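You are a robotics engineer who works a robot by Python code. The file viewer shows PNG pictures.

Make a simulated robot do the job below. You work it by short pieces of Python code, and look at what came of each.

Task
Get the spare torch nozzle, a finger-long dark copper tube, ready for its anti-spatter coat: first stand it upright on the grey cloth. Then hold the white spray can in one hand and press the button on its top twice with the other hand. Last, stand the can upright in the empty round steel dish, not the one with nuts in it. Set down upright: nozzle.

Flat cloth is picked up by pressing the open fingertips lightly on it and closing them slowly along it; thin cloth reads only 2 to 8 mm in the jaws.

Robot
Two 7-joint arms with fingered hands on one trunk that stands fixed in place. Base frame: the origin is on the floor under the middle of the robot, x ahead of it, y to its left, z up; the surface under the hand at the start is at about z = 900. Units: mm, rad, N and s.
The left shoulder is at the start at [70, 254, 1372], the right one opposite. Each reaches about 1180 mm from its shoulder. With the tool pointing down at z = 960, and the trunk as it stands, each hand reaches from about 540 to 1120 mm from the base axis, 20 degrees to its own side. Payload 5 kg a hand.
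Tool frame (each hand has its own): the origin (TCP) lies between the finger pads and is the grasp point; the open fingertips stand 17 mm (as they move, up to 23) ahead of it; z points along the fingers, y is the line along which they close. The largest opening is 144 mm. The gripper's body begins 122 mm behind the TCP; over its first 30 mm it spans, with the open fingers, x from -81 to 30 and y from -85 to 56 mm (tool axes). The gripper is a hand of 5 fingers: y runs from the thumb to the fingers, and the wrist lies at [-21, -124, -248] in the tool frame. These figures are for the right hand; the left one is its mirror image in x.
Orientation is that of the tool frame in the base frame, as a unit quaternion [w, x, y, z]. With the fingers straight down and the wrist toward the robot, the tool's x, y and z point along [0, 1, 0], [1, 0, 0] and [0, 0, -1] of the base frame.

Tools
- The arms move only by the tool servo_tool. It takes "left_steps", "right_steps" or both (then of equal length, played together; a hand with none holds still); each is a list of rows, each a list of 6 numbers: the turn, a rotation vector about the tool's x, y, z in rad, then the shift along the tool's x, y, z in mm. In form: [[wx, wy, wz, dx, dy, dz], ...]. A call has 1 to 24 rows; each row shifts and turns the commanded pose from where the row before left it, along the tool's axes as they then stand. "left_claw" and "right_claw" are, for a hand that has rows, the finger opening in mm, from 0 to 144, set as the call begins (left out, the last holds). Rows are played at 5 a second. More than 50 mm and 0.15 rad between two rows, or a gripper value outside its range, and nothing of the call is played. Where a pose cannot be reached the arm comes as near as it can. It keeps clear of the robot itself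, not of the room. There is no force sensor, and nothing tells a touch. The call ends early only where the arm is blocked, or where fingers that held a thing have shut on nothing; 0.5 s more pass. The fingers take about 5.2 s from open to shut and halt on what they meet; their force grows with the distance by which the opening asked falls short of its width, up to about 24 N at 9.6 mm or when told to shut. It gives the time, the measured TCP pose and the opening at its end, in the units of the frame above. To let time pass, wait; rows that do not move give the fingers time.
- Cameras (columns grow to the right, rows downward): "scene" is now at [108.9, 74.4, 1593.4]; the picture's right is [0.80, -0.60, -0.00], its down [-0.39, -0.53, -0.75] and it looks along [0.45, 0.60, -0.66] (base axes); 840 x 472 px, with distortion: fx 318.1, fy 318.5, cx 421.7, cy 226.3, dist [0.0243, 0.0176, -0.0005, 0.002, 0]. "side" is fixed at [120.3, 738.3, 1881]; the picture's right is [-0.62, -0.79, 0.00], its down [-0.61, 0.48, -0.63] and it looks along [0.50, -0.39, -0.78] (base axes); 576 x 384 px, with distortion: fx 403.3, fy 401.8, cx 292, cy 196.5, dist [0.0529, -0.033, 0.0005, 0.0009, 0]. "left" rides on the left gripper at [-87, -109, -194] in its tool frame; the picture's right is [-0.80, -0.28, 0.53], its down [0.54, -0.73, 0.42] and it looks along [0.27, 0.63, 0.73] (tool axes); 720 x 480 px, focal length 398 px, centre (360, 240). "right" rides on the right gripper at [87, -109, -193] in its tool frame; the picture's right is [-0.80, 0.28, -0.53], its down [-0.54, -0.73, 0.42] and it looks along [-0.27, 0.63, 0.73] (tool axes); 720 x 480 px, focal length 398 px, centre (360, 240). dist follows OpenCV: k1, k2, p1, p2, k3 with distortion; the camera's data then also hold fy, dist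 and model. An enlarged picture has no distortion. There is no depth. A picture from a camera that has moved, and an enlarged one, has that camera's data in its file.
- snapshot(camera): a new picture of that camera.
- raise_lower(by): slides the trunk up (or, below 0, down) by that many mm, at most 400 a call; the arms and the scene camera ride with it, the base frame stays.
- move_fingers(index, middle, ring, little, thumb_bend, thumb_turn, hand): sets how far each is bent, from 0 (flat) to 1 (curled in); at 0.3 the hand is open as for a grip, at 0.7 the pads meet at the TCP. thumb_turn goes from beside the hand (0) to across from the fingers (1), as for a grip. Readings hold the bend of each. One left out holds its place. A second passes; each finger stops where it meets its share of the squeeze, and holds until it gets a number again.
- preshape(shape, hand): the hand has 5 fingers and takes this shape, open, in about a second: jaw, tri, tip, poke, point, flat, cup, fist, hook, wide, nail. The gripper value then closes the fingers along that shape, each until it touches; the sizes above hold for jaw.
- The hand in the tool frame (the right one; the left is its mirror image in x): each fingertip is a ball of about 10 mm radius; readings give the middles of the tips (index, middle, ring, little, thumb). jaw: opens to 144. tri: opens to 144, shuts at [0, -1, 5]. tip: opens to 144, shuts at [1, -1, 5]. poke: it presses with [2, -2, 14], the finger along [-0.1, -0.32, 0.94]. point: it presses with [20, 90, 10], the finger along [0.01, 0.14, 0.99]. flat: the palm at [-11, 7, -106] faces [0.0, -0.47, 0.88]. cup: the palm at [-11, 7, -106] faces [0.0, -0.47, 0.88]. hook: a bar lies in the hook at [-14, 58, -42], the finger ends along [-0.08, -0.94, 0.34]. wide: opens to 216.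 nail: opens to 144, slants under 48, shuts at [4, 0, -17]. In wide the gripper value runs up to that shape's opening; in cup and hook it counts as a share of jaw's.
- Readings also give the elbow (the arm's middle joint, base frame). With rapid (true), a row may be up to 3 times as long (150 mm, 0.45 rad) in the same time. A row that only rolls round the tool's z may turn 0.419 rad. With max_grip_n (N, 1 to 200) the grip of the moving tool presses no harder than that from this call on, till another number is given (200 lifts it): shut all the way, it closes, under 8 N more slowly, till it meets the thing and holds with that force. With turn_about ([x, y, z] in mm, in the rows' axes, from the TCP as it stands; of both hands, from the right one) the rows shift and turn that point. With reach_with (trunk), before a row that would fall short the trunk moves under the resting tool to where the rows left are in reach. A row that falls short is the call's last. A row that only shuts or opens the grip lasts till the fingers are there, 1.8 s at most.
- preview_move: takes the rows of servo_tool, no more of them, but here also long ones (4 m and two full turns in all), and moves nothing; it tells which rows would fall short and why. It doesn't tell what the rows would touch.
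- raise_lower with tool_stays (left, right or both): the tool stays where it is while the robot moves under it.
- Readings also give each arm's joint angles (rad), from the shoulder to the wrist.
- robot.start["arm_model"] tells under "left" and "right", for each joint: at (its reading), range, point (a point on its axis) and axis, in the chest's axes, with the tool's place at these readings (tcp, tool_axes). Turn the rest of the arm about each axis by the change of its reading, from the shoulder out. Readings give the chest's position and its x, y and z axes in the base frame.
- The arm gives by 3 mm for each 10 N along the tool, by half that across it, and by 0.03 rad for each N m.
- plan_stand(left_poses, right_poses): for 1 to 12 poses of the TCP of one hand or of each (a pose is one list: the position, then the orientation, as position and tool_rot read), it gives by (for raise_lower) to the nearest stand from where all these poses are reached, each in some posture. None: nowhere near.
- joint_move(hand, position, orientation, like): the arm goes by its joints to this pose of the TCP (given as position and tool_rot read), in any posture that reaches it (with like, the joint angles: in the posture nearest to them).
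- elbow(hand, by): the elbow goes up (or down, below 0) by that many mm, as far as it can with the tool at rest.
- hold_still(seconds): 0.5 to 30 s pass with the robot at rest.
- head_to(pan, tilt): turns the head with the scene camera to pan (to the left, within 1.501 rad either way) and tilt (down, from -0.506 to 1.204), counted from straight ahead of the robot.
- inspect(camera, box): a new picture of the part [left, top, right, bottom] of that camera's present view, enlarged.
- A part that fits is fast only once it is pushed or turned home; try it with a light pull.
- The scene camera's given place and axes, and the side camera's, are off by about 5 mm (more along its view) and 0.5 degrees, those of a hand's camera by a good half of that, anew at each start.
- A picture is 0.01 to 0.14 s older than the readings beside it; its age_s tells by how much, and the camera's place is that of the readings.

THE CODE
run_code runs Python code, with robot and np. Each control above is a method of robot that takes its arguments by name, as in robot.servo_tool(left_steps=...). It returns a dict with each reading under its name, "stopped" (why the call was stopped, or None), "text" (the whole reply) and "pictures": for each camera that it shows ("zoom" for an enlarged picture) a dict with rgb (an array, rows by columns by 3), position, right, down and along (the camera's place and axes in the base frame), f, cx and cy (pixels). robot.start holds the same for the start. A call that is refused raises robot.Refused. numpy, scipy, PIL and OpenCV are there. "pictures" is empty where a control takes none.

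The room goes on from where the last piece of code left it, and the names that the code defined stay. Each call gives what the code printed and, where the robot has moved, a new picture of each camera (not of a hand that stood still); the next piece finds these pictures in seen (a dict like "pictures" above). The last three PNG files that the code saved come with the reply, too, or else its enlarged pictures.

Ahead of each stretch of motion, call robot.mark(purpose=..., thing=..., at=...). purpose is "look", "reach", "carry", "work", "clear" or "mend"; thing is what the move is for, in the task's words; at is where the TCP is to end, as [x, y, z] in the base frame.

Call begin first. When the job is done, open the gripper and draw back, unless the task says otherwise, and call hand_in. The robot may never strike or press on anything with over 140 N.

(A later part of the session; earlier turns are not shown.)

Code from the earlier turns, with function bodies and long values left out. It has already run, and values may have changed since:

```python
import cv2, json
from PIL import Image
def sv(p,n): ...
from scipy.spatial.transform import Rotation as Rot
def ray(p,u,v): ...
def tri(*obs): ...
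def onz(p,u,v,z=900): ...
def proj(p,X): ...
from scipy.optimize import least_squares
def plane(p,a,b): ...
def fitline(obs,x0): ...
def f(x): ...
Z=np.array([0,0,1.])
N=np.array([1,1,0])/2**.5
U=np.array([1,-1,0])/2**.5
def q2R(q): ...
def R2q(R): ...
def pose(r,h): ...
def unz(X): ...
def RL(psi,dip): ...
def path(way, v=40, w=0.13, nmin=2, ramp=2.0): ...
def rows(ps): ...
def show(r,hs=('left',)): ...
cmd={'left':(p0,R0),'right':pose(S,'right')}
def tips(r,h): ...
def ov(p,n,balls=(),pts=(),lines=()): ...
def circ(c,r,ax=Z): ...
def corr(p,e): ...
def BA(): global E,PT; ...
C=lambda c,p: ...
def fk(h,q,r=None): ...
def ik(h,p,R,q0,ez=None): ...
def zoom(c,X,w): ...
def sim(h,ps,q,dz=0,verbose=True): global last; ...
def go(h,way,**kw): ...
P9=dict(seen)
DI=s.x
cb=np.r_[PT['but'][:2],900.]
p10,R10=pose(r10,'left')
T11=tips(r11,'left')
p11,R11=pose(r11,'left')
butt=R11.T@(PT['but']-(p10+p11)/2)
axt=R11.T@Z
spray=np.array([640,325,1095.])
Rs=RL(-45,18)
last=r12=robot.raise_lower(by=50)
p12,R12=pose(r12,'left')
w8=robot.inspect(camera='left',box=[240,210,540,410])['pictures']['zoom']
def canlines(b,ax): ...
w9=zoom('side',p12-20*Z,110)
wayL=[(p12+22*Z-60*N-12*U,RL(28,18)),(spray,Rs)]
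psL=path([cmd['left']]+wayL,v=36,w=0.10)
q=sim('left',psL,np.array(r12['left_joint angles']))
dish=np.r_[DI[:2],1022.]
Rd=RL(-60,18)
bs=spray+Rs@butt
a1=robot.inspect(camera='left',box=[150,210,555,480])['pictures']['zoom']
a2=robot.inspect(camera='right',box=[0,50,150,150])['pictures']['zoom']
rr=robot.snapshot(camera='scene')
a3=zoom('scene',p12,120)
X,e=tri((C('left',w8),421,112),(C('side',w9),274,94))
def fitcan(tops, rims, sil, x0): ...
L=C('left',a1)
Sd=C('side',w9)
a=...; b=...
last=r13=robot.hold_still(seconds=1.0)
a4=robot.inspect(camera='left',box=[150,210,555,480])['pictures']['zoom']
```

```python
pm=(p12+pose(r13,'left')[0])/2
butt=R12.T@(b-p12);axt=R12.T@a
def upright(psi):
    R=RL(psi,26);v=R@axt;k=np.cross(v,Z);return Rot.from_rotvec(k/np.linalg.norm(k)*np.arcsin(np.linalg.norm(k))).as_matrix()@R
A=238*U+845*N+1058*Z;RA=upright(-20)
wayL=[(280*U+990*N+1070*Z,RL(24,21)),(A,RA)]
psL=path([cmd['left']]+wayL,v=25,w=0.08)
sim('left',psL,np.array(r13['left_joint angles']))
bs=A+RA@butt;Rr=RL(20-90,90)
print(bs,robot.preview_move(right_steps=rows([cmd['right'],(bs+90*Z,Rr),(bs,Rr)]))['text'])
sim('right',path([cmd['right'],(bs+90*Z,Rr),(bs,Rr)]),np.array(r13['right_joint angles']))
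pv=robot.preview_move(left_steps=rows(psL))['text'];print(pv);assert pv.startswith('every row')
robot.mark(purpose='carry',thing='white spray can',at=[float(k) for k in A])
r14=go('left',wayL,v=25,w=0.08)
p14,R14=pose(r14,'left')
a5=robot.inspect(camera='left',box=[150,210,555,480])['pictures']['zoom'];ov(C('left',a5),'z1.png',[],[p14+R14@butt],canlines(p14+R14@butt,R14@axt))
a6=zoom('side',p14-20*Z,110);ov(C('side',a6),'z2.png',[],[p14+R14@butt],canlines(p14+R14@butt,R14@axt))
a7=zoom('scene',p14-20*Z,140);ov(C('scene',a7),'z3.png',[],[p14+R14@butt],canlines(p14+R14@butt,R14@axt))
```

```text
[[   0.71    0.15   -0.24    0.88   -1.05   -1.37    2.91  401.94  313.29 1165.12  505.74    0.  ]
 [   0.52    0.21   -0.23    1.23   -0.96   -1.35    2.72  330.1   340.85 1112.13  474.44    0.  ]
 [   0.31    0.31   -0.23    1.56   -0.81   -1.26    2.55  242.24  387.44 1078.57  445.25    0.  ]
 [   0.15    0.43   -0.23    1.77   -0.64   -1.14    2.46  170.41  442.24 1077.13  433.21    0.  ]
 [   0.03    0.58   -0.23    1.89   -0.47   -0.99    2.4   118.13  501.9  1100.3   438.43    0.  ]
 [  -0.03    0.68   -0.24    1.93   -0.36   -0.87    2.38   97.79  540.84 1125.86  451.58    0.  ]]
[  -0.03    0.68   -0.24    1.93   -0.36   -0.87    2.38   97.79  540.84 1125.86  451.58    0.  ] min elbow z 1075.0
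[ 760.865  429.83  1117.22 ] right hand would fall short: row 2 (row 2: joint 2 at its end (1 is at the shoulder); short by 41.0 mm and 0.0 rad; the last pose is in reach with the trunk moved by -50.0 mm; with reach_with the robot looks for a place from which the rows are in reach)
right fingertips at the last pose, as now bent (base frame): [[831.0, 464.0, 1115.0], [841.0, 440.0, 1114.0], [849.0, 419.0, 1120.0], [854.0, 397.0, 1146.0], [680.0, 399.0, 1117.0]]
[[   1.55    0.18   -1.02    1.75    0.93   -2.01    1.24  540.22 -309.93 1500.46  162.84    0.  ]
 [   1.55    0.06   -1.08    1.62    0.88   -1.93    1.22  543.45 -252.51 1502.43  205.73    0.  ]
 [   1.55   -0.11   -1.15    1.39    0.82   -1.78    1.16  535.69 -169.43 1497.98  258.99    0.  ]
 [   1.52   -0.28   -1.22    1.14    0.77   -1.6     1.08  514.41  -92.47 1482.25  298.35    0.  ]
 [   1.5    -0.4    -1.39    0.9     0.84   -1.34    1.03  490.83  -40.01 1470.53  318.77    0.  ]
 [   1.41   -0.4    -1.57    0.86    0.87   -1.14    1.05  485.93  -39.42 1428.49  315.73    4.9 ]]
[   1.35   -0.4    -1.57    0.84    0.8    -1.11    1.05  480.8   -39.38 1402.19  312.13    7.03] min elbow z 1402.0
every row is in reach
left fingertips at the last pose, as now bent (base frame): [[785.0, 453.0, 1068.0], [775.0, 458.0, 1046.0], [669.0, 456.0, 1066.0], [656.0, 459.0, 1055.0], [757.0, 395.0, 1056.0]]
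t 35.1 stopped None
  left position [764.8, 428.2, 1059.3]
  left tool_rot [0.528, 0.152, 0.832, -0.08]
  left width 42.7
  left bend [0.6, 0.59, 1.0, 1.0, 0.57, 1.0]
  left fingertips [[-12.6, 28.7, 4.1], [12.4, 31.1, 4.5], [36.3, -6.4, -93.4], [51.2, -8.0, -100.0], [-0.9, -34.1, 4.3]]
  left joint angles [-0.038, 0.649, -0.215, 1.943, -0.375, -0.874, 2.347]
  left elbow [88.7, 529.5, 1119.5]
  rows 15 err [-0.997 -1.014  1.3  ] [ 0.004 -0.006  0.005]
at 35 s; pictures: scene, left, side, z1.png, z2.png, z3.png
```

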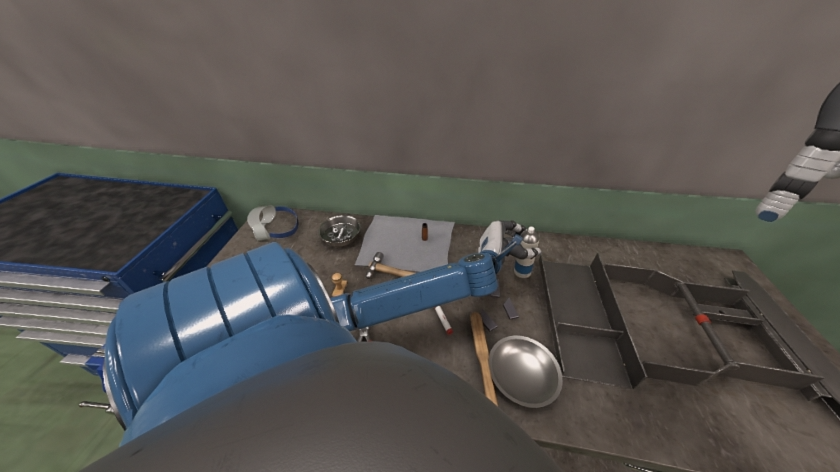

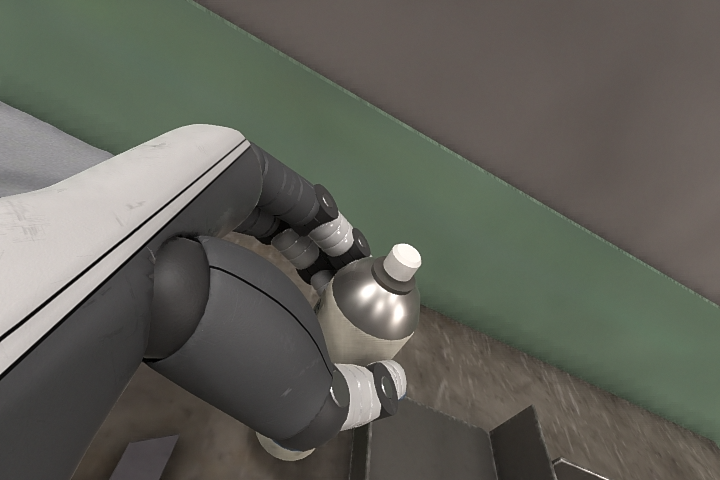

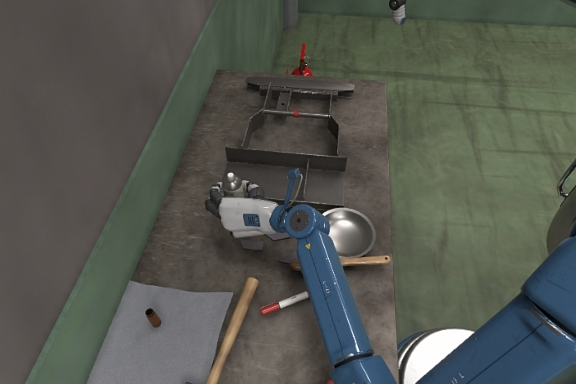

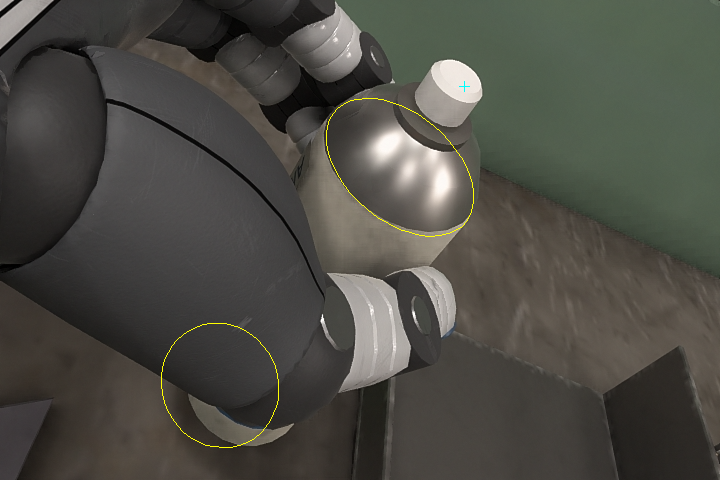

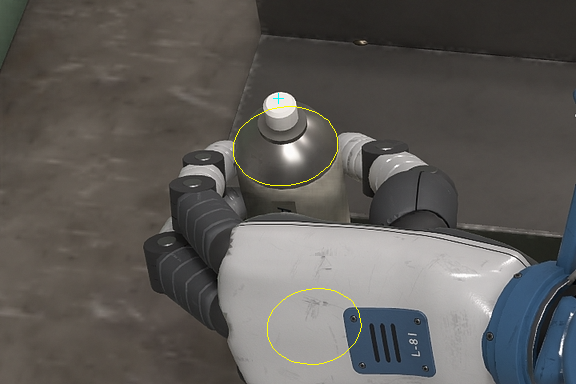

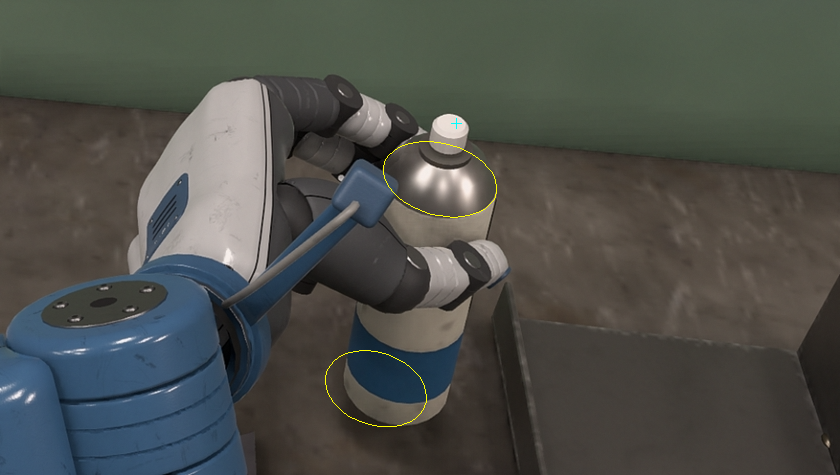

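```python
P14=dict(seen)
L=C('left',a5);Sd=C('side',a6);Sc=C('scene',a7)
b,a=fitcan([(L,458,80),(Sd,280,103),(Sc,450,125)],[(L,*k,187,25.5) for k in [(190,400),(215,433),(255,446),(290,428)]]+[(Sc,*k,187,25.5) for k in [(347,385),(372,416),(405,425),(440,409)]]+[(Sc,*k,35.5,26.2) for k in [(386,180),(420,210),(480,212)]],[(L,435,255),(Sd,349,215),(Sc,466,318),(Sc,354,320)],p14+R14@butt)
print(unz(b),unz(a),np.degrees(np.arccos(a[2])),'bottom',unz(b-188*a),'tool',R14.T@(b-p14),R14.T@a)
for n,o in dict(iPIP=[(L,312,3),(Sd,192,184),(Sc,340,93)],iDIP=[(L,372,58),(Sd,203,158),(Sc,400,117)],tIP=[(L,421,313),(Sd,385,147),(Sc,470,265)],tMCP=[(L,330,330),(Sc,408,280)]).items():
    X,e=tri(*o);print(n,R14.T@(X-p14),e)
for t in tips(r14,'left')[[0,1,4]]:
    v=t-b;print('depth',-v@a,'radial',R14.T@(v-(v@a)*a),np.linalg.norm(v-(v@a)*a))
T14=tips(r14,'left')
a8=zoom('side',p14,60);ov(C('side',a8),'z1.png',[(t,10) for t in T14[[0,1,4]]])
```

```text
res [ 0.3 -0.5  0.2 -0.2  0.6 -0.4 -0.3  0.8  0.1 -0.1 -0.7 -0.1  0.1 -0.2  0.4  0.9  0.  -1.  -1.2  0.5 -0.8 -0.1 -0.1  0.3]
[ 230.98   839.081 1119.312] [-0.071 -0.022  0.997] 4.284197193285648 bottom [244.408 843.196 931.837] tool [-50.623   0.58  -33.288] [-0.868  0.038 -0.495]
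iPIP [-22.778  50.123 -45.842] [1.9, 1.1, 2.3]
iDIP [-23.107  40.455 -15.068] [0.2, 0.2, 0.2]
tIP [-10.651 -48.176 -22.781] [2.2, 0.4, 2.0]
tMCP [  3.179 -48.488 -48.734] [3.1, 3.1]
depth 50.449699257988726 radial [-5.76  30.037 12.398] 33.00199653097076
depth 72.25327035803537 radial [ 0.317 33.266  1.998] 33.32768796478507
depth 63.09013810006179 radial [ -5.031 -32.282   6.336] 33.28047045675953
at 35 s; pictures: z1.png
```

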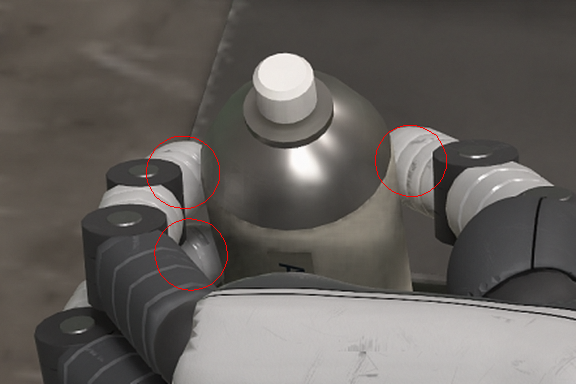

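```python
butt=R14.T@(b-p14);axt=R14.T@a
spray=np.array([622,310,1085.]);Rs=upright(-45)@Rot.from_rotvec([0,np.radians(-1.0),0]).as_matrix()
print('dip',np.degrees(np.arcsin(-Rs[2,2])),Rs@axt)
bs=spray+Rs@butt;Rr=RL(5-90,90)
hov=bs+45*Z-Rr@np.array([2,-2,14.])
psR=path([cmd['right'],(hov+np.array([12,-35,75.]),Rr),(hov,Rr)],v=38)
psL=path([cmd['left'],(A+np.array([-45,-38,24.]),upright(-28)),(spray,Rs)],v=26,w=0.08)
print(len(psL),len(psR));n=max(len(psL),len(psR))
psL+= [psL[-1]]*(n-len(psL));psR=[psR[0]]*(n-len(psR))+psR
print('min dist right tcp / cam to left cam',min(np.linalg.norm(l[0]+l[1]@[-87,-109,-194]-r[0]) for l,r in zip(psL,psR)),min(np.linalg.norm(l[0]+l[1]@[-87,-109,-194]-r[0]-r[1]@[87,-109,-194]) for l,r in zip(psL,psR)))
sim('left',psL,np.array(r14['left_joint angles']))
pv=robot.preview_move(left_steps=rows(psL),right_steps=rows(psR))['text'];print(pv);assert pv.startswith('every row')
robot.mark(purpose='reach',thing='button on the spray can',at=[float(k) for k in hov])
last=r=robot.preshape(shape='poke',hand='right')
last=r15=robot.servo_tool(left_steps=rows(psL),right_steps=rows(psR));show(r15,('left','right'))
cmd['left']=psL[-1];cmd['right']=psR[-1]
p15,R15=pose(r15,'left');TR=tips(r15,'right');bb=p15+R15@butt
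print(p15-spray,pose(r15,'right')[0]-hov,bb,TR[0])
b1=zoom('left',bb+20*Z,300);ov(C('left',b1),'z1.png',[(TR[0],10)],[bb])
b2=zoom('right',bb+20*Z,200);ov(C('right',b2),'z2.png',[(TR[0],10)],[bb])
b3=zoom('side',bb+10*Z,80);ov(C('side',b3),'z3.png',[(TR[0],10)],[bb])
```

```text
dip 28.69314441488597 [-0.012  0.012  1.   ]
11 13
min dist right tcp / cam to left cam 175.32618004689462 171.6725750236297
[[  -0.03    0.65   -0.22    1.92   -0.36   -0.86    2.35   94.81  531.74 1120.17  443.04    0.  ]
 [  -0.05    0.7    -0.23    1.98   -0.3    -0.87    2.32   86.56  549.87 1133.86  450.02    0.  ]
 [  -0.11    0.79   -0.24    2.09   -0.23   -0.88    2.27   68.74  580.63 1161.06  459.18    0.  ]
 [  -0.2     0.85   -0.23    2.16   -0.22   -0.79    2.28   42.28  598.78 1181.16  453.3     0.  ]
 [  -0.29    0.89   -0.21    2.22   -0.22   -0.71    2.29   19.41  613.1  1200.76  447.26    0.  ]
 [  -0.33    0.91   -0.21    2.25   -0.23   -0.67    2.29    9.17  618.84 1209.93  444.07    0.  ]
 [  -0.33    0.91   -0.21    2.25   -0.23   -0.67    2.29    9.17  618.84 1209.93  444.07    0.  ]]
[  -0.33    0.91   -0.21    2.25   -0.23   -0.67    2.29    9.17  618.84 1209.93  444.07    0.  ] min elbow z 1120.0
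every row is in reach
left fingertips at the last pose, as now bent (base frame): [[649.0, 322.0, 1094.0], [642.0, 332.0, 1073.0], [547.0, 374.0, 1098.0], [536.0, 383.0, 1087.0], [600.0, 282.0, 1082.0]]
right fingertips at the last pose, as now bent (base frame): [[696.0, 324.0, 1202.0], [699.0, 299.0, 1201.0], [702.0, 276.0, 1207.0], [701.0, 254.0, 1233.0], [534.0, 301.0, 1204.0]]
t 40.2 stopped None
  left position [621.0, 309.0, 1084.9]
  left tool_rot [0.477, 0.338, 0.792, -0.178]
  left width 42.4
  left bend [0.6, 0.58, 1.0, 1.0, 0.57, 1.0]
  left fingertips [[-12.6, 28.7, 4.1], [12.4, 31.1, 4.5], [35.6, -5.6, -92.8], [53.4, -8.7, -100.1], [0.6, -33.8, 4.8]]
  left joint angles [-0.335, 0.906, -0.208, 2.269, -0.237, -0.686, 2.279]
  left elbow [5.8, 615.2, 1205.2]
  right position [617.6, 307.5, 1207.0]
  right tool_rot [0.0, 0.677, 0.736, 0.0]
  right width 0.2
  right bend [0.71, 0.93, 0.95, 0.96, 1.0, 1.0]
  right fingertips [[3.4, 1.7, 4.7], [-12.6, -4.5, -66.9], [-34.9, -9.7, -78.5], [-53.4, -11.7, -86.6], [8.7, -3.4, -58.8]]
  right joint angles [1.534, -0.127, -1.614, 1.618, 0.885, -1.595, 1.669]
  right elbow [528.1, -157.9, 1476.6]
[-1.  -1.  -0.1] [-1.912 -2.919  2.631] [ 616.324  311.022 1145.275] [ 619.011  311.03  1202.3  ]
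at 40 s; pictures: scene, right, left, side, z1.png, z2.png, z3.png
```

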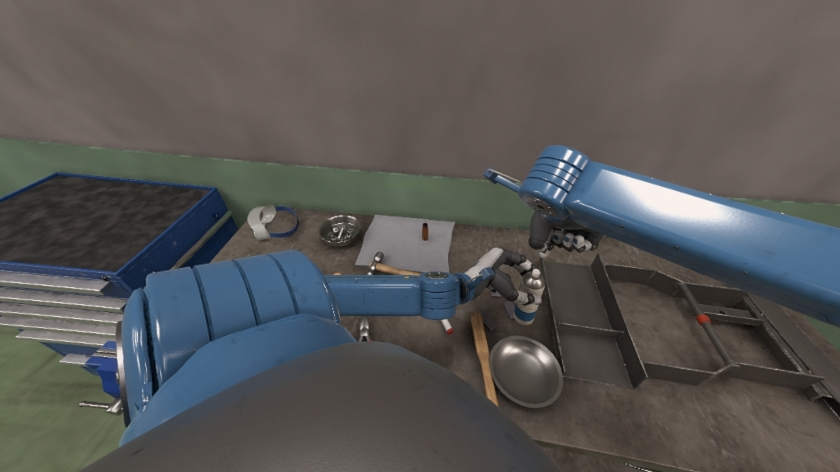

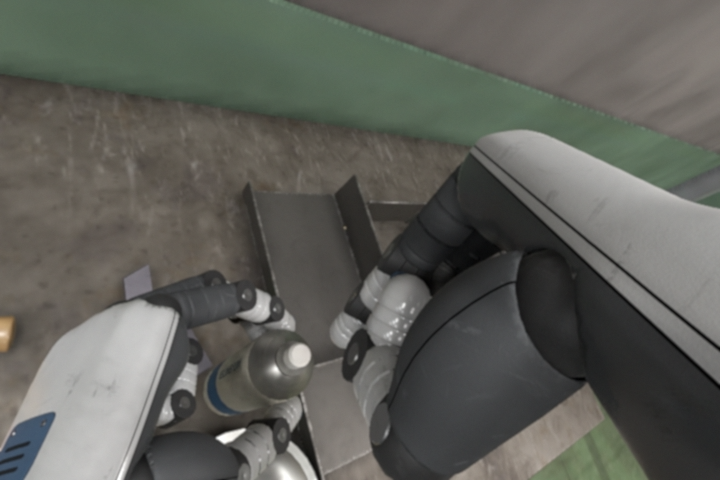

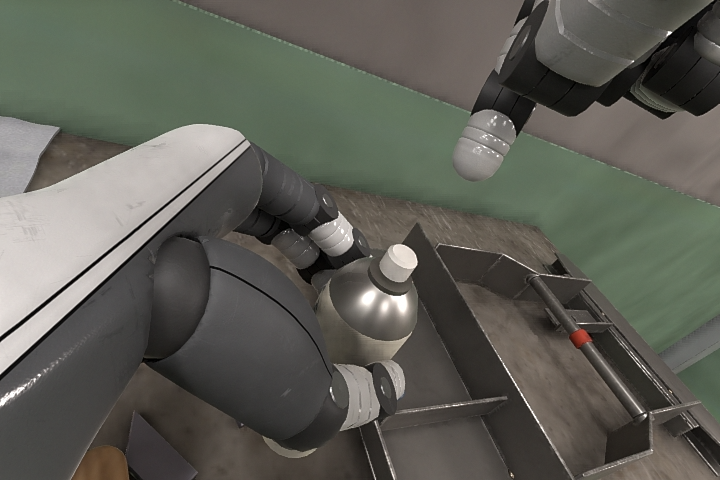

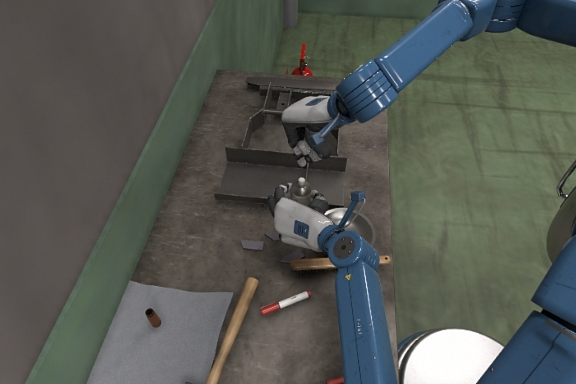

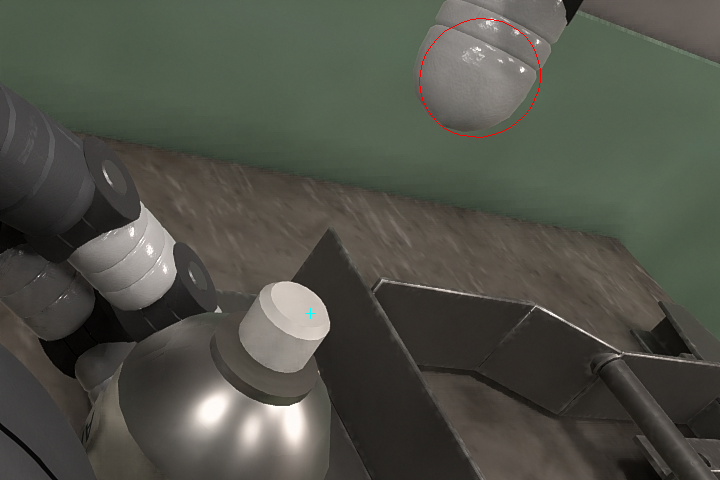

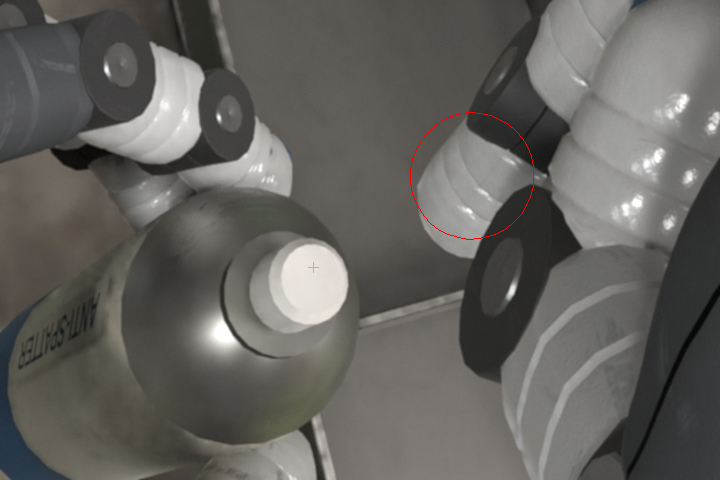

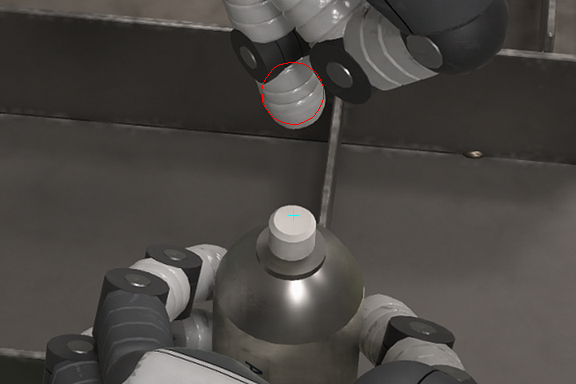

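```python
P15=dict(seen)
b4=zoom('scene',bb-60*Z,160);sv(b4,'z1.png')
L=C('left',b1);Rg_=C('right',b2);Sd=C('side',b3)
for sel in ([0,1,2],[0,2],[0,1]):
    Xb,e=tri(*[[(L,298,306),(Rg_,313,279),(Sd,292,220)][i] for i in sel]);Xf,e2=tri(*[[(L,472,75),(Rg_,476,200),(Sd,294,98)][i] for i in sel]);print(Xb,e,Xf,e2,Xb-Xf)
ov(C('scene',b4),'z1.png',[(Xf,10)],[Xb],canlines(Xb,Z))
BOX=[340,205,490,305]
b5=robot.inspect(camera='left',box=BOX)['pictures']['zoom'];sv(b5,'z2.png')
```

```text
[ 613.681  312.801 1146.979] [1.2, 2.1, 1.0] [ 615.623  311.47  1203.436] [1.0, 2.3, 1.4] [ -1.942   1.331 -56.457]
[ 613.874  313.853 1146.707] [0.2, 0.2] [ 616.688  312.418 1202.884] [0.0, 0.0] [ -2.815   1.435 -56.177]
[ 612.616  312.562 1148.099] [1.6, 1.6] [ 614.169  311.101 1204.237] [1.5, 1.5] [ -1.553   1.461 -56.138]
at 40 s; pictures: z1.png, z2.png
```

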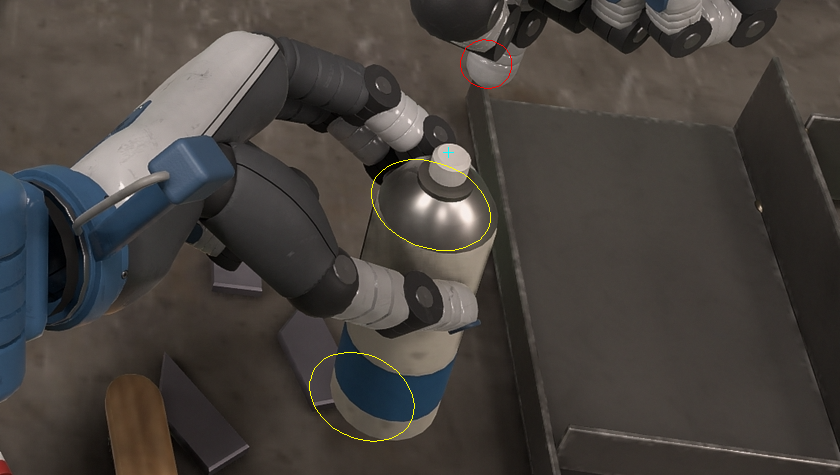

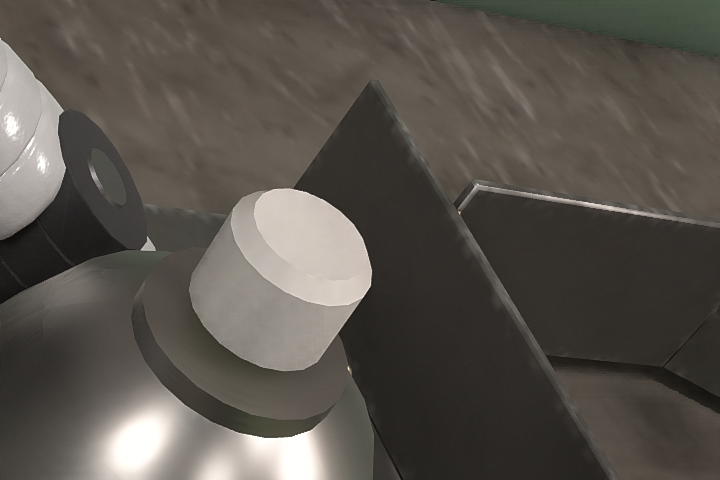

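```python
ax=np.array([-.04,.04,1]);ax/=np.linalg.norm(ax)
touch=hov+np.array([-2.2,1.4,-56.3])+9.7*ax
robot.mark(purpose='reach',thing='button on the spray can',at=[float(k) for k in touch])
r16=go('right',[(touch+3*ax,Rr)],v=14)
def views():
    global c1,c2,c3
    c1=robot.inspect(camera='left',box=[330,185,495,295])['pictures']['zoom'];sv(c1,'z1.png')
    c2=robot.inspect(camera='side',box=[266,156,338,204])['pictures']['zoom'];sv(c2,'z2.png')
    c3=robot.inspect(camera='scene',box=[455,240,615,330])['pictures']['zoom'];sv(c3,'z3.png')
    return c1,c2,c3
V0=views()
```

```text
t 41.9 stopped None
  right position [615.0, 310.3, 1163.9]
  right tool_rot [0.0, 0.677, 0.736, -0.001]
  right width 0.2
  right bend [0.71, 0.93, 0.95, 0.96, 1.0, 1.0]
  right fingertips [[3.4, 1.7, 4.7], [-12.6, -4.5, -66.9], [-34.9, -9.7, -78.5], [-53.4, -11.7, -86.6], [8.7, -3.4, -58.8]]
  right joint angles [1.429, -0.133, -1.614, 1.6, 0.784, -1.604, 1.651]
  right elbow [523.9, -156.7, 1428.1]
  rows 6 err [-1.805 -2.026  3.151] [-0.001  0.001 -0.004]
at 42 s; pictures: scene, right, side, z1.png, z2.png, z3.png
```

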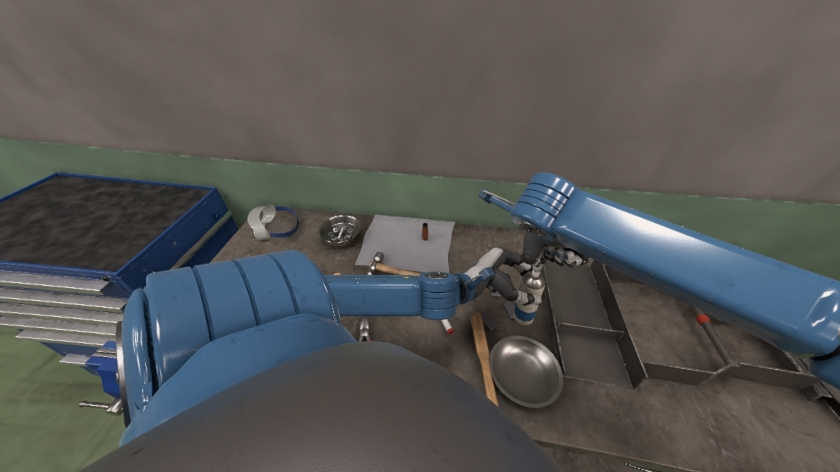

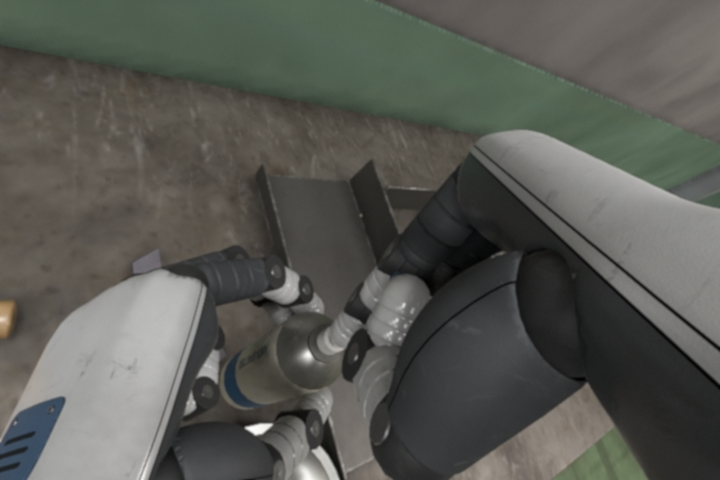

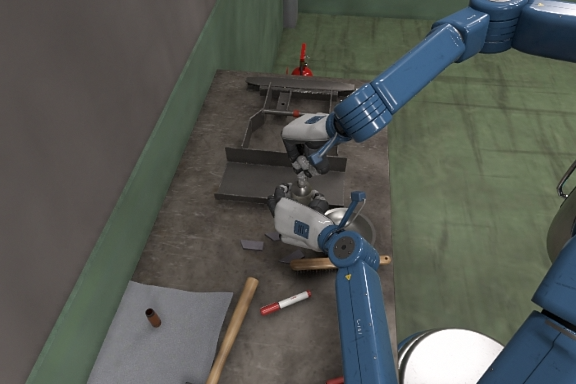

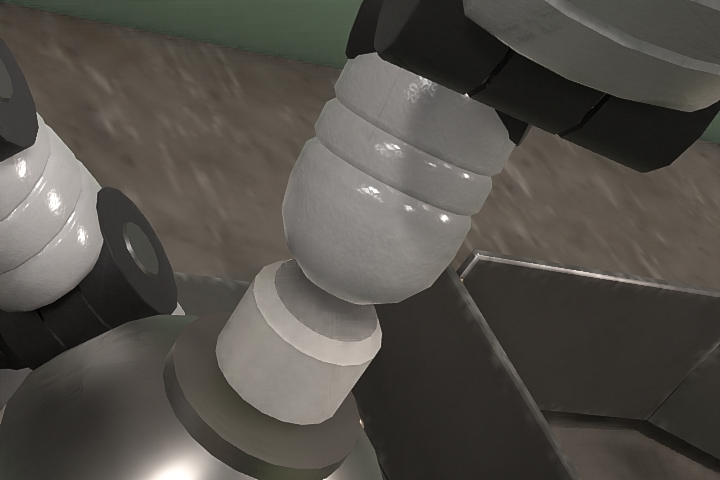

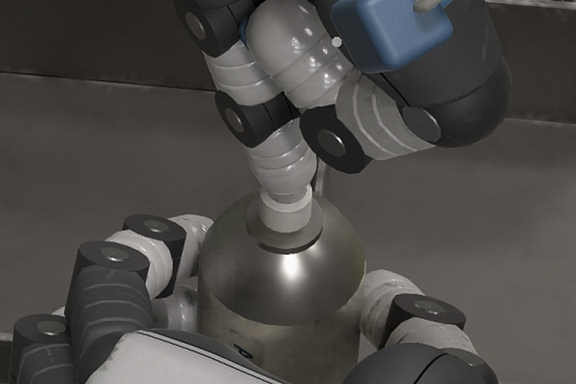

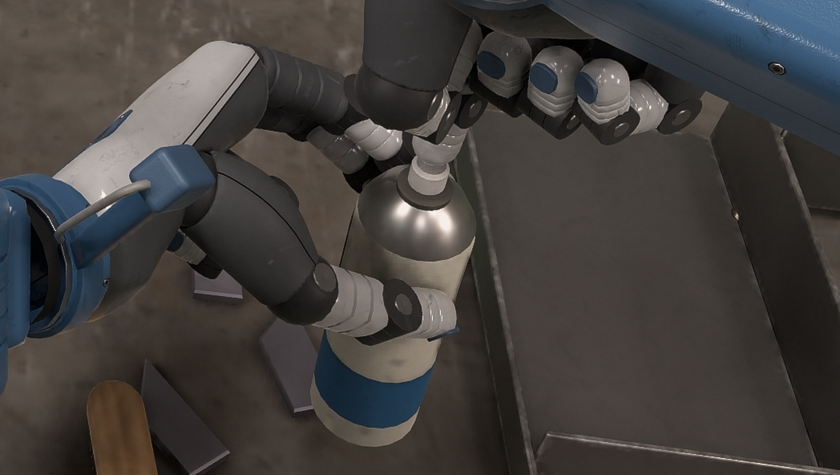

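```python
robot.mark(purpose='work',thing='button on the spray can',at=[float(k) for k in touch-9*ax])
r17=go('right',[(touch-5*ax,Rr)],v=5);show(r17)
V1=views()
```

```text
t 43.1 stopped None
  right position [614.6, 308.9, 1155.9]
  right tool_rot [0.0, 0.677, 0.736, 0.0]
  right width 0.2
  right bend [0.72, 0.93, 0.95, 0.96, 1.0, 1.0]
  right fingertips [[3.3, -1.0, 3.8], [-12.6, -4.5, -66.9], [-34.9, -9.7, -78.5], [-53.4, -11.7, -86.6], [8.7, -3.4, -58.8]]
  right joint angles [1.421, -0.131, -1.621, 1.6, 0.773, -1.599, 1.655]
  right elbow [526.1, -158.8, 1424.2]
  rows 4 err [-2.524 -3.106  3.138] [ 0.     0.    -0.004]
t 43.1 stopped None
  left position [621.9, 308.7, 1085.0]
  left tool_rot [0.476, 0.338, 0.792, -0.177]
  left width 42.2
  left bend [0.6, 0.59, 1.0, 1.0, 0.57, 1.0]
  left fingertips [[-11.8, 27.2, 5.0], [12.4, 31.1, 4.5], [35.6, -5.6, -92.8], [53.4, -8.7, -100.1], [0.6, -33.8, 4.8]]
  left joint angles [-0.335, 0.904, -0.209, 2.267, -0.241, -0.686, 2.278]
  left elbow [5.4, 615.9, 1203.0]
at 43 s; pictures: scene, right, side, z1.png, z2.png, z3.png
```

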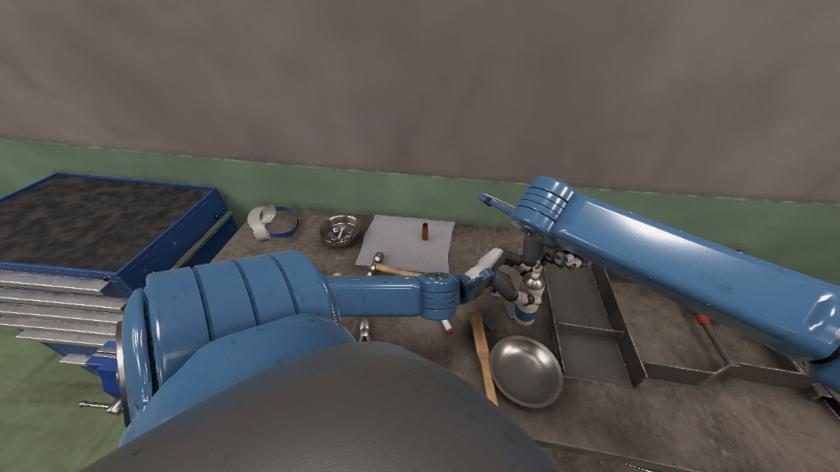

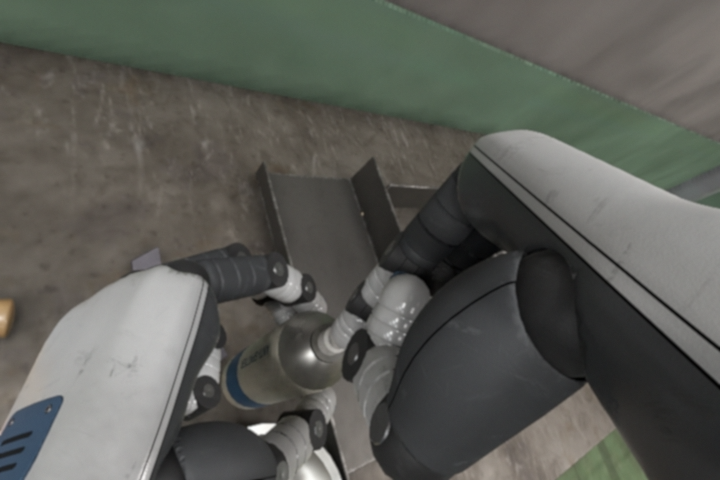

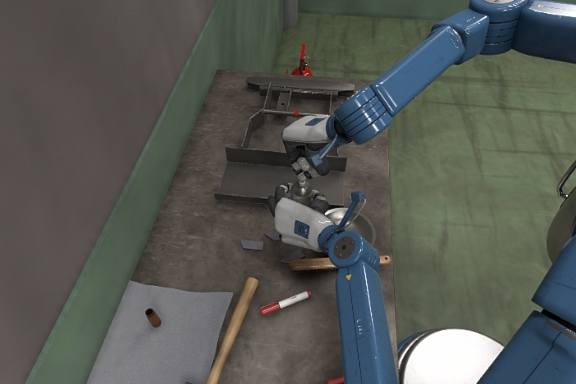

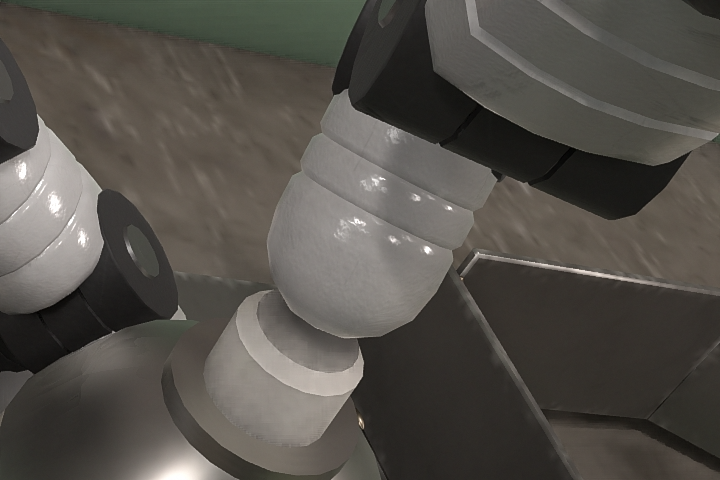

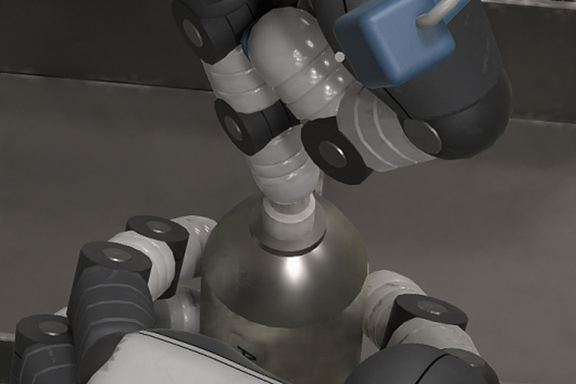

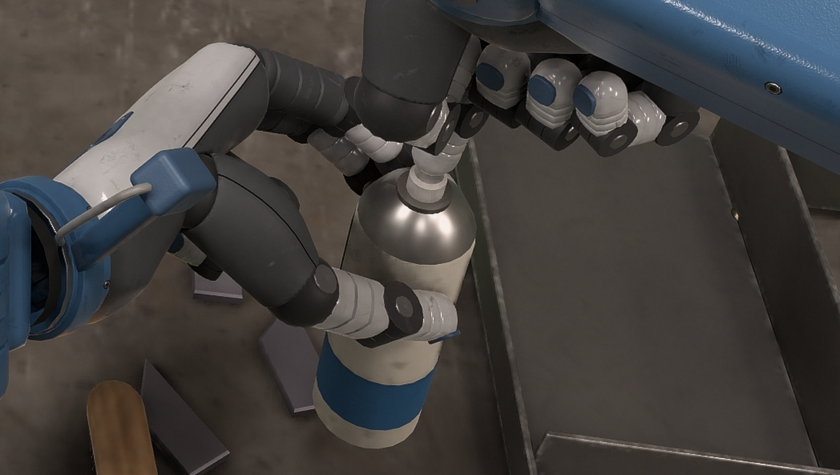

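```python
r18=go('right',[(touch-7.5*ax,Rr)],v=5);show(r18)
V2=views()
```

```text
t 44.0 stopped None
  right position [614.1, 309.6, 1155.5]
  right tool_rot [-0.001, 0.677, 0.736, 0.0]
  right width 0.2
  right bend [0.71, 0.93, 0.95, 0.96, 1.0, 1.0]
  right fingertips [[3.3, -1.0, 3.8], [-12.6, -4.5, -66.9], [-34.9, -9.7, -78.5], [-53.4, -11.7, -86.6], [8.4, -4.7, -58.3]]
  right joint angles [1.417, -0.131, -1.623, 1.6, 0.771, -1.597, 1.655]
  right elbow [523.9, -157.7, 1423.2]
  rows 2 err [-3.124 -2.307  5.234] [ 0.001  0.001 -0.004]
t 44.0 stopped None
  left position [621.5, 308.4, 1083.3]
  left tool_rot [0.476, 0.338, 0.792, -0.178]
  left width 41.7
  left bend [0.6, 0.58, 1.0, 1.0, 0.57, 1.0]
  left fingertips [[-11.8, 27.2, 5.0], [12.8, 31.0, 5.8], [35.6, -5.6, -92.8], [53.4, -8.7, -100.1], [0.6, -33.8, 4.8]]
  left joint angles [-0.333, 0.904, -0.211, 2.267, -0.237, -0.686, 2.278]
  left elbow [6.1, 618.4, 1205.5]
at 44 s; pictures: scene, side, z1.png, z2.png, z3.png
```

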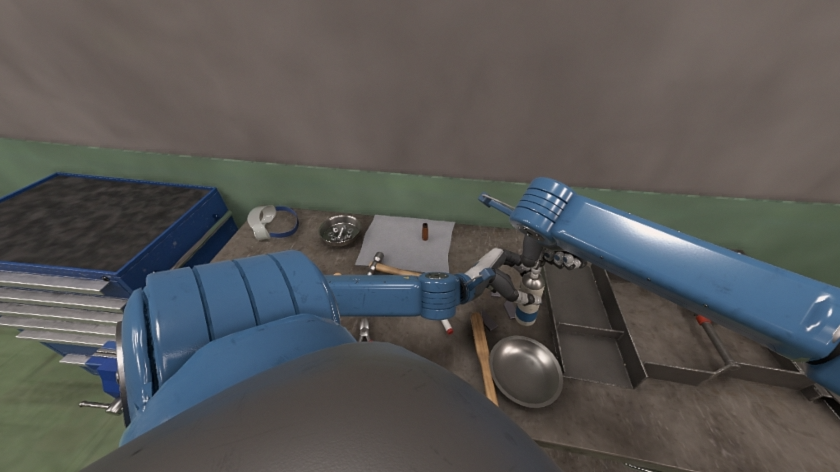

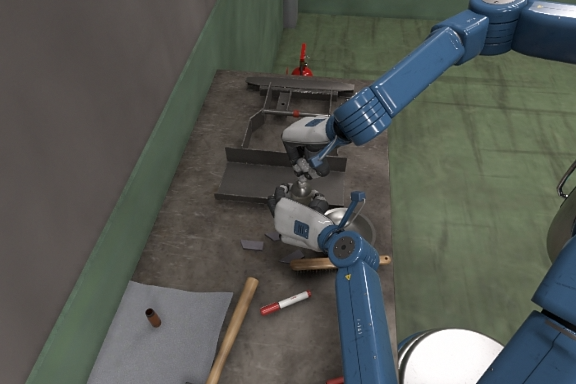

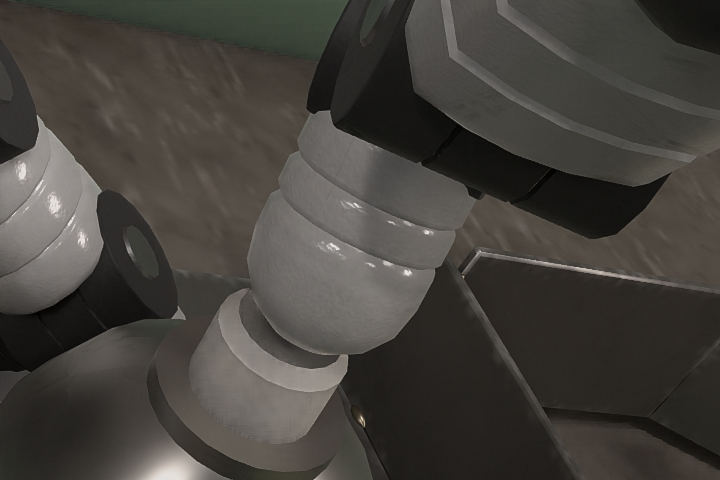

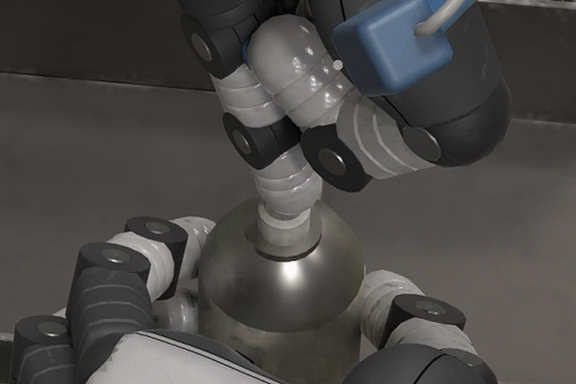

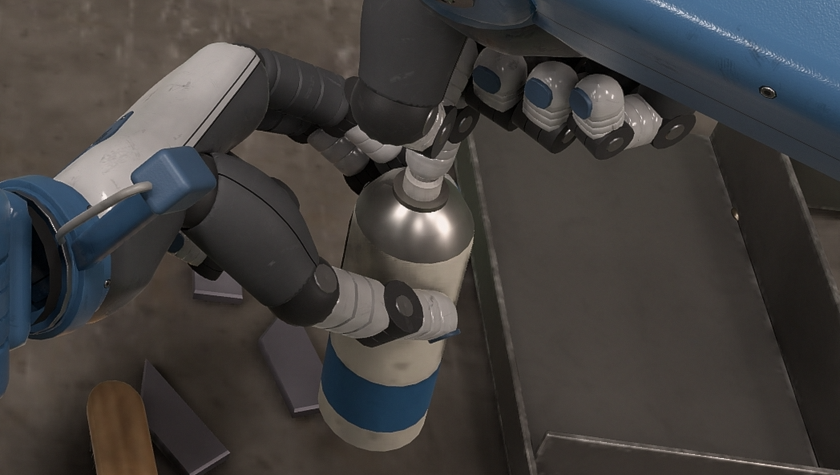

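```python
def track(p,q,u,v,s=22,m=70):
    g=lambda p:cv2.copyMakeBorder(cv2.cvtColor(p['rgb'],cv2.COLOR_RGB2GRAY),120,120,120,120,cv2.BORDER_REPLICATE)
    A_,B_=g(p),g(q);u+=120;v+=120
    res=cv2.matchTemplate(B_[v-s-m:v+s+m,u-s-m:u+s+m],A_[v-s:v+s,u-s:u+s],cv2.TM_CCOEFF_NORMED);_,mx,_,l=cv2.minMaxLoc(res);return u-120+l[0]-m,v-120+l[1]-m,round(mx,2)
def motion(V,W,pts,X):
    J=[];d=[]
    for c,p,q,uv in zip(('left','side','scene'),V,W,pts):
        t=track(p,q,*uv);P_=C(c,p);Jc=np.stack([proj(P_,X+e)[0]-proj(P_,X)[0] for e in np.eye(3)],1);sc=np.linalg.norm(Jc[0]);J.append(Jc/sc);d.append((np.array(t[:2])-uv)/sc)
    s=np.linalg.lstsq(np.vstack(J),np.concatenate(d),rcond=None);return s[0],s[1]
for nm,W in (('V0',V0),('V2',V2)):
    print(nm,'hand',motion(V1,W,[(625,205),(334,152),(588,98)],Xb+np.array([-15,0,40])),'collar',motion(V1,W,[(170,385),(295,250),(425,207)],Xb-14*Z))
def btn_h(p,top,collar):
    pass
im=np.hstack([V[0]['rgb'][230:480,130:410] for V in (V0,V1,V2)]);Image.fromarray(im).resize((1680,500),Image.BICUBIC).save('z1.png')
for V in (V0,V1,V2): print(track(V1[0],V[0],240,325,s=16),track(V1[0],V[0],335,392,s=16),track(V1[0],V[0],170,385),track(V1[0],V[0],335,460,s=16))
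```

```text
V0 hand (array([-0.003,  0.677,  5.709]), array([1.006])) collar (array([0.66 , 0.58 , 0.942]), array([0.651]))
V2 hand (array([-0.985,  0.62 , -2.012]), array([0.12])) collar (array([-0.218,  1.628, -0.952]), array([0.099]))
(258, 293, 0.97) (354, 362, 0.96) (172, 379, 0.96) (336, 454, 0.95)
(240, 325, 1.0) (335, 392, 1.0) (170, 385, 1.0) (335, 460, 1.0)
(223, 323, 0.97) (320, 388, 0.96) (155, 385, 0.96) (322, 456, 0.96)
at 44 s; pictures: z1.png
```

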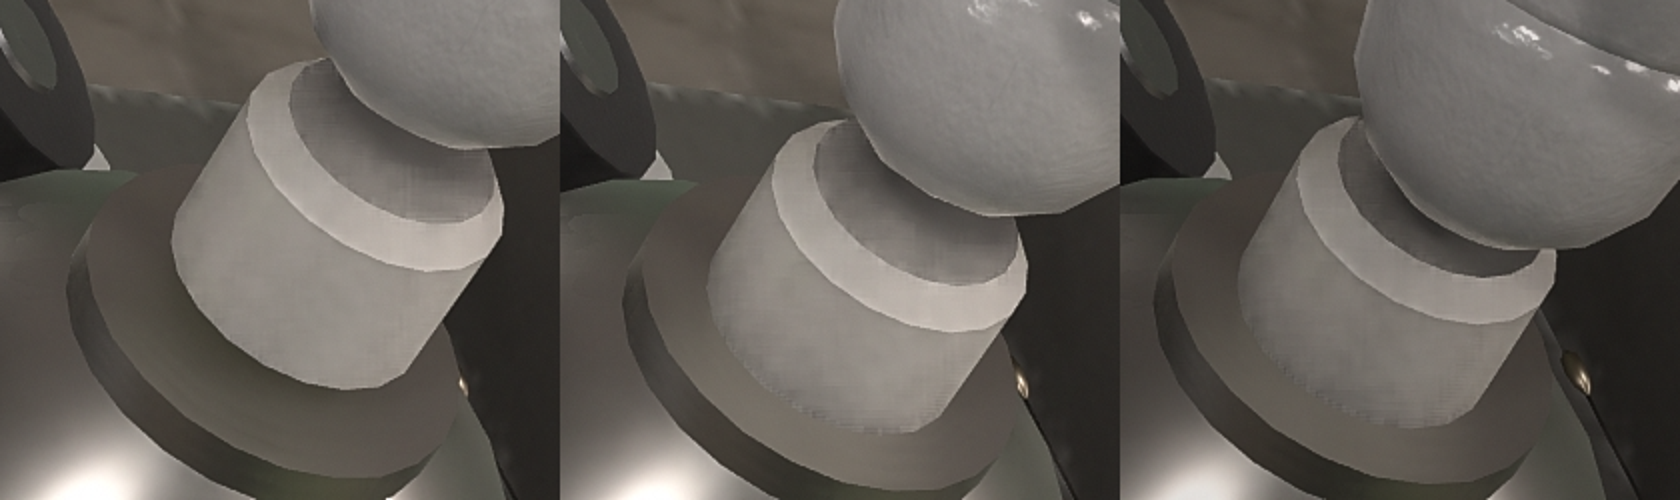

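```python
robot.mark(purpose='work',thing='button on the spray can',at=[float(k) for k in touch+6*ax])
r19=go('right',[(touch+6*ax,Rr)],v=8);show(r19)
V3=views()
print('hand',motion(V0,V3,[(650,158),(331,141),(588,90)],Xb+np.array([-15,0,46])),'collar',motion(V0,V3,[(172,379),(293,245),(425,203)],Xb-14*Z))
print(track(V1[0],V3[0],240,325,s=16),track(V1[0],V3[0],335,392,s=16),track(V1[0],V3[0],170,385),track(V1[0],V3[0],335,460,s=16))
```

```text
t 45.3 stopped None
  right position [614.5, 310.0, 1166.9]
  right tool_rot [0.0, 0.677, 0.736, -0.001]
  right width 0.2
  right bend [0.71, 0.93, 0.95, 0.96, 1.0, 1.0]
  right fingertips [[3.5, 1.2, 3.5], [-12.6, -4.5, -66.9], [-34.9, -9.7, -78.5], [-53.4, -11.7, -86.6], [8.3, -3.8, -57.8]]
  right joint angles [1.428, -0.131, -1.607, 1.606, 0.782, -1.613, 1.649]
  right elbow [523.6, -157.3, 1429.5]
  rows 4 err [-2.185 -2.446  3.156] [-0.001  0.001 -0.004]
t 45.3 stopped None
  left position [622.4, 309.1, 1084.5]
  left tool_rot [0.476, 0.339, 0.792, -0.177]
  left width 41.7
  left bend [0.6, 0.59, 1.0, 1.0, 0.57, 1.0]
  left fingertips [[-11.8, 27.2, 5.0], [12.8, 31.0, 5.8], [35.6, -5.6, -92.8], [53.4, -8.7, -100.1], [-0.6, -33.9, 4.0]]
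  left joint angles [-0.335, 0.906, -0.208, 2.269, -0.237, -0.686, 2.279]
  left elbow [4.6, 618.3, 1204.8]
hand (array([-0.624, -0.855,  2.535]), array([0.163])) collar (array([-1.481,  2.039, -0.352]), array([0.65]))
(229, 293, 0.92) (330, 356, 0.94) (150, 382, 0.92) (318, 449, 0.92)
at 45 s; pictures: scene, right, side, z1.png, z2.png, z3.png
```

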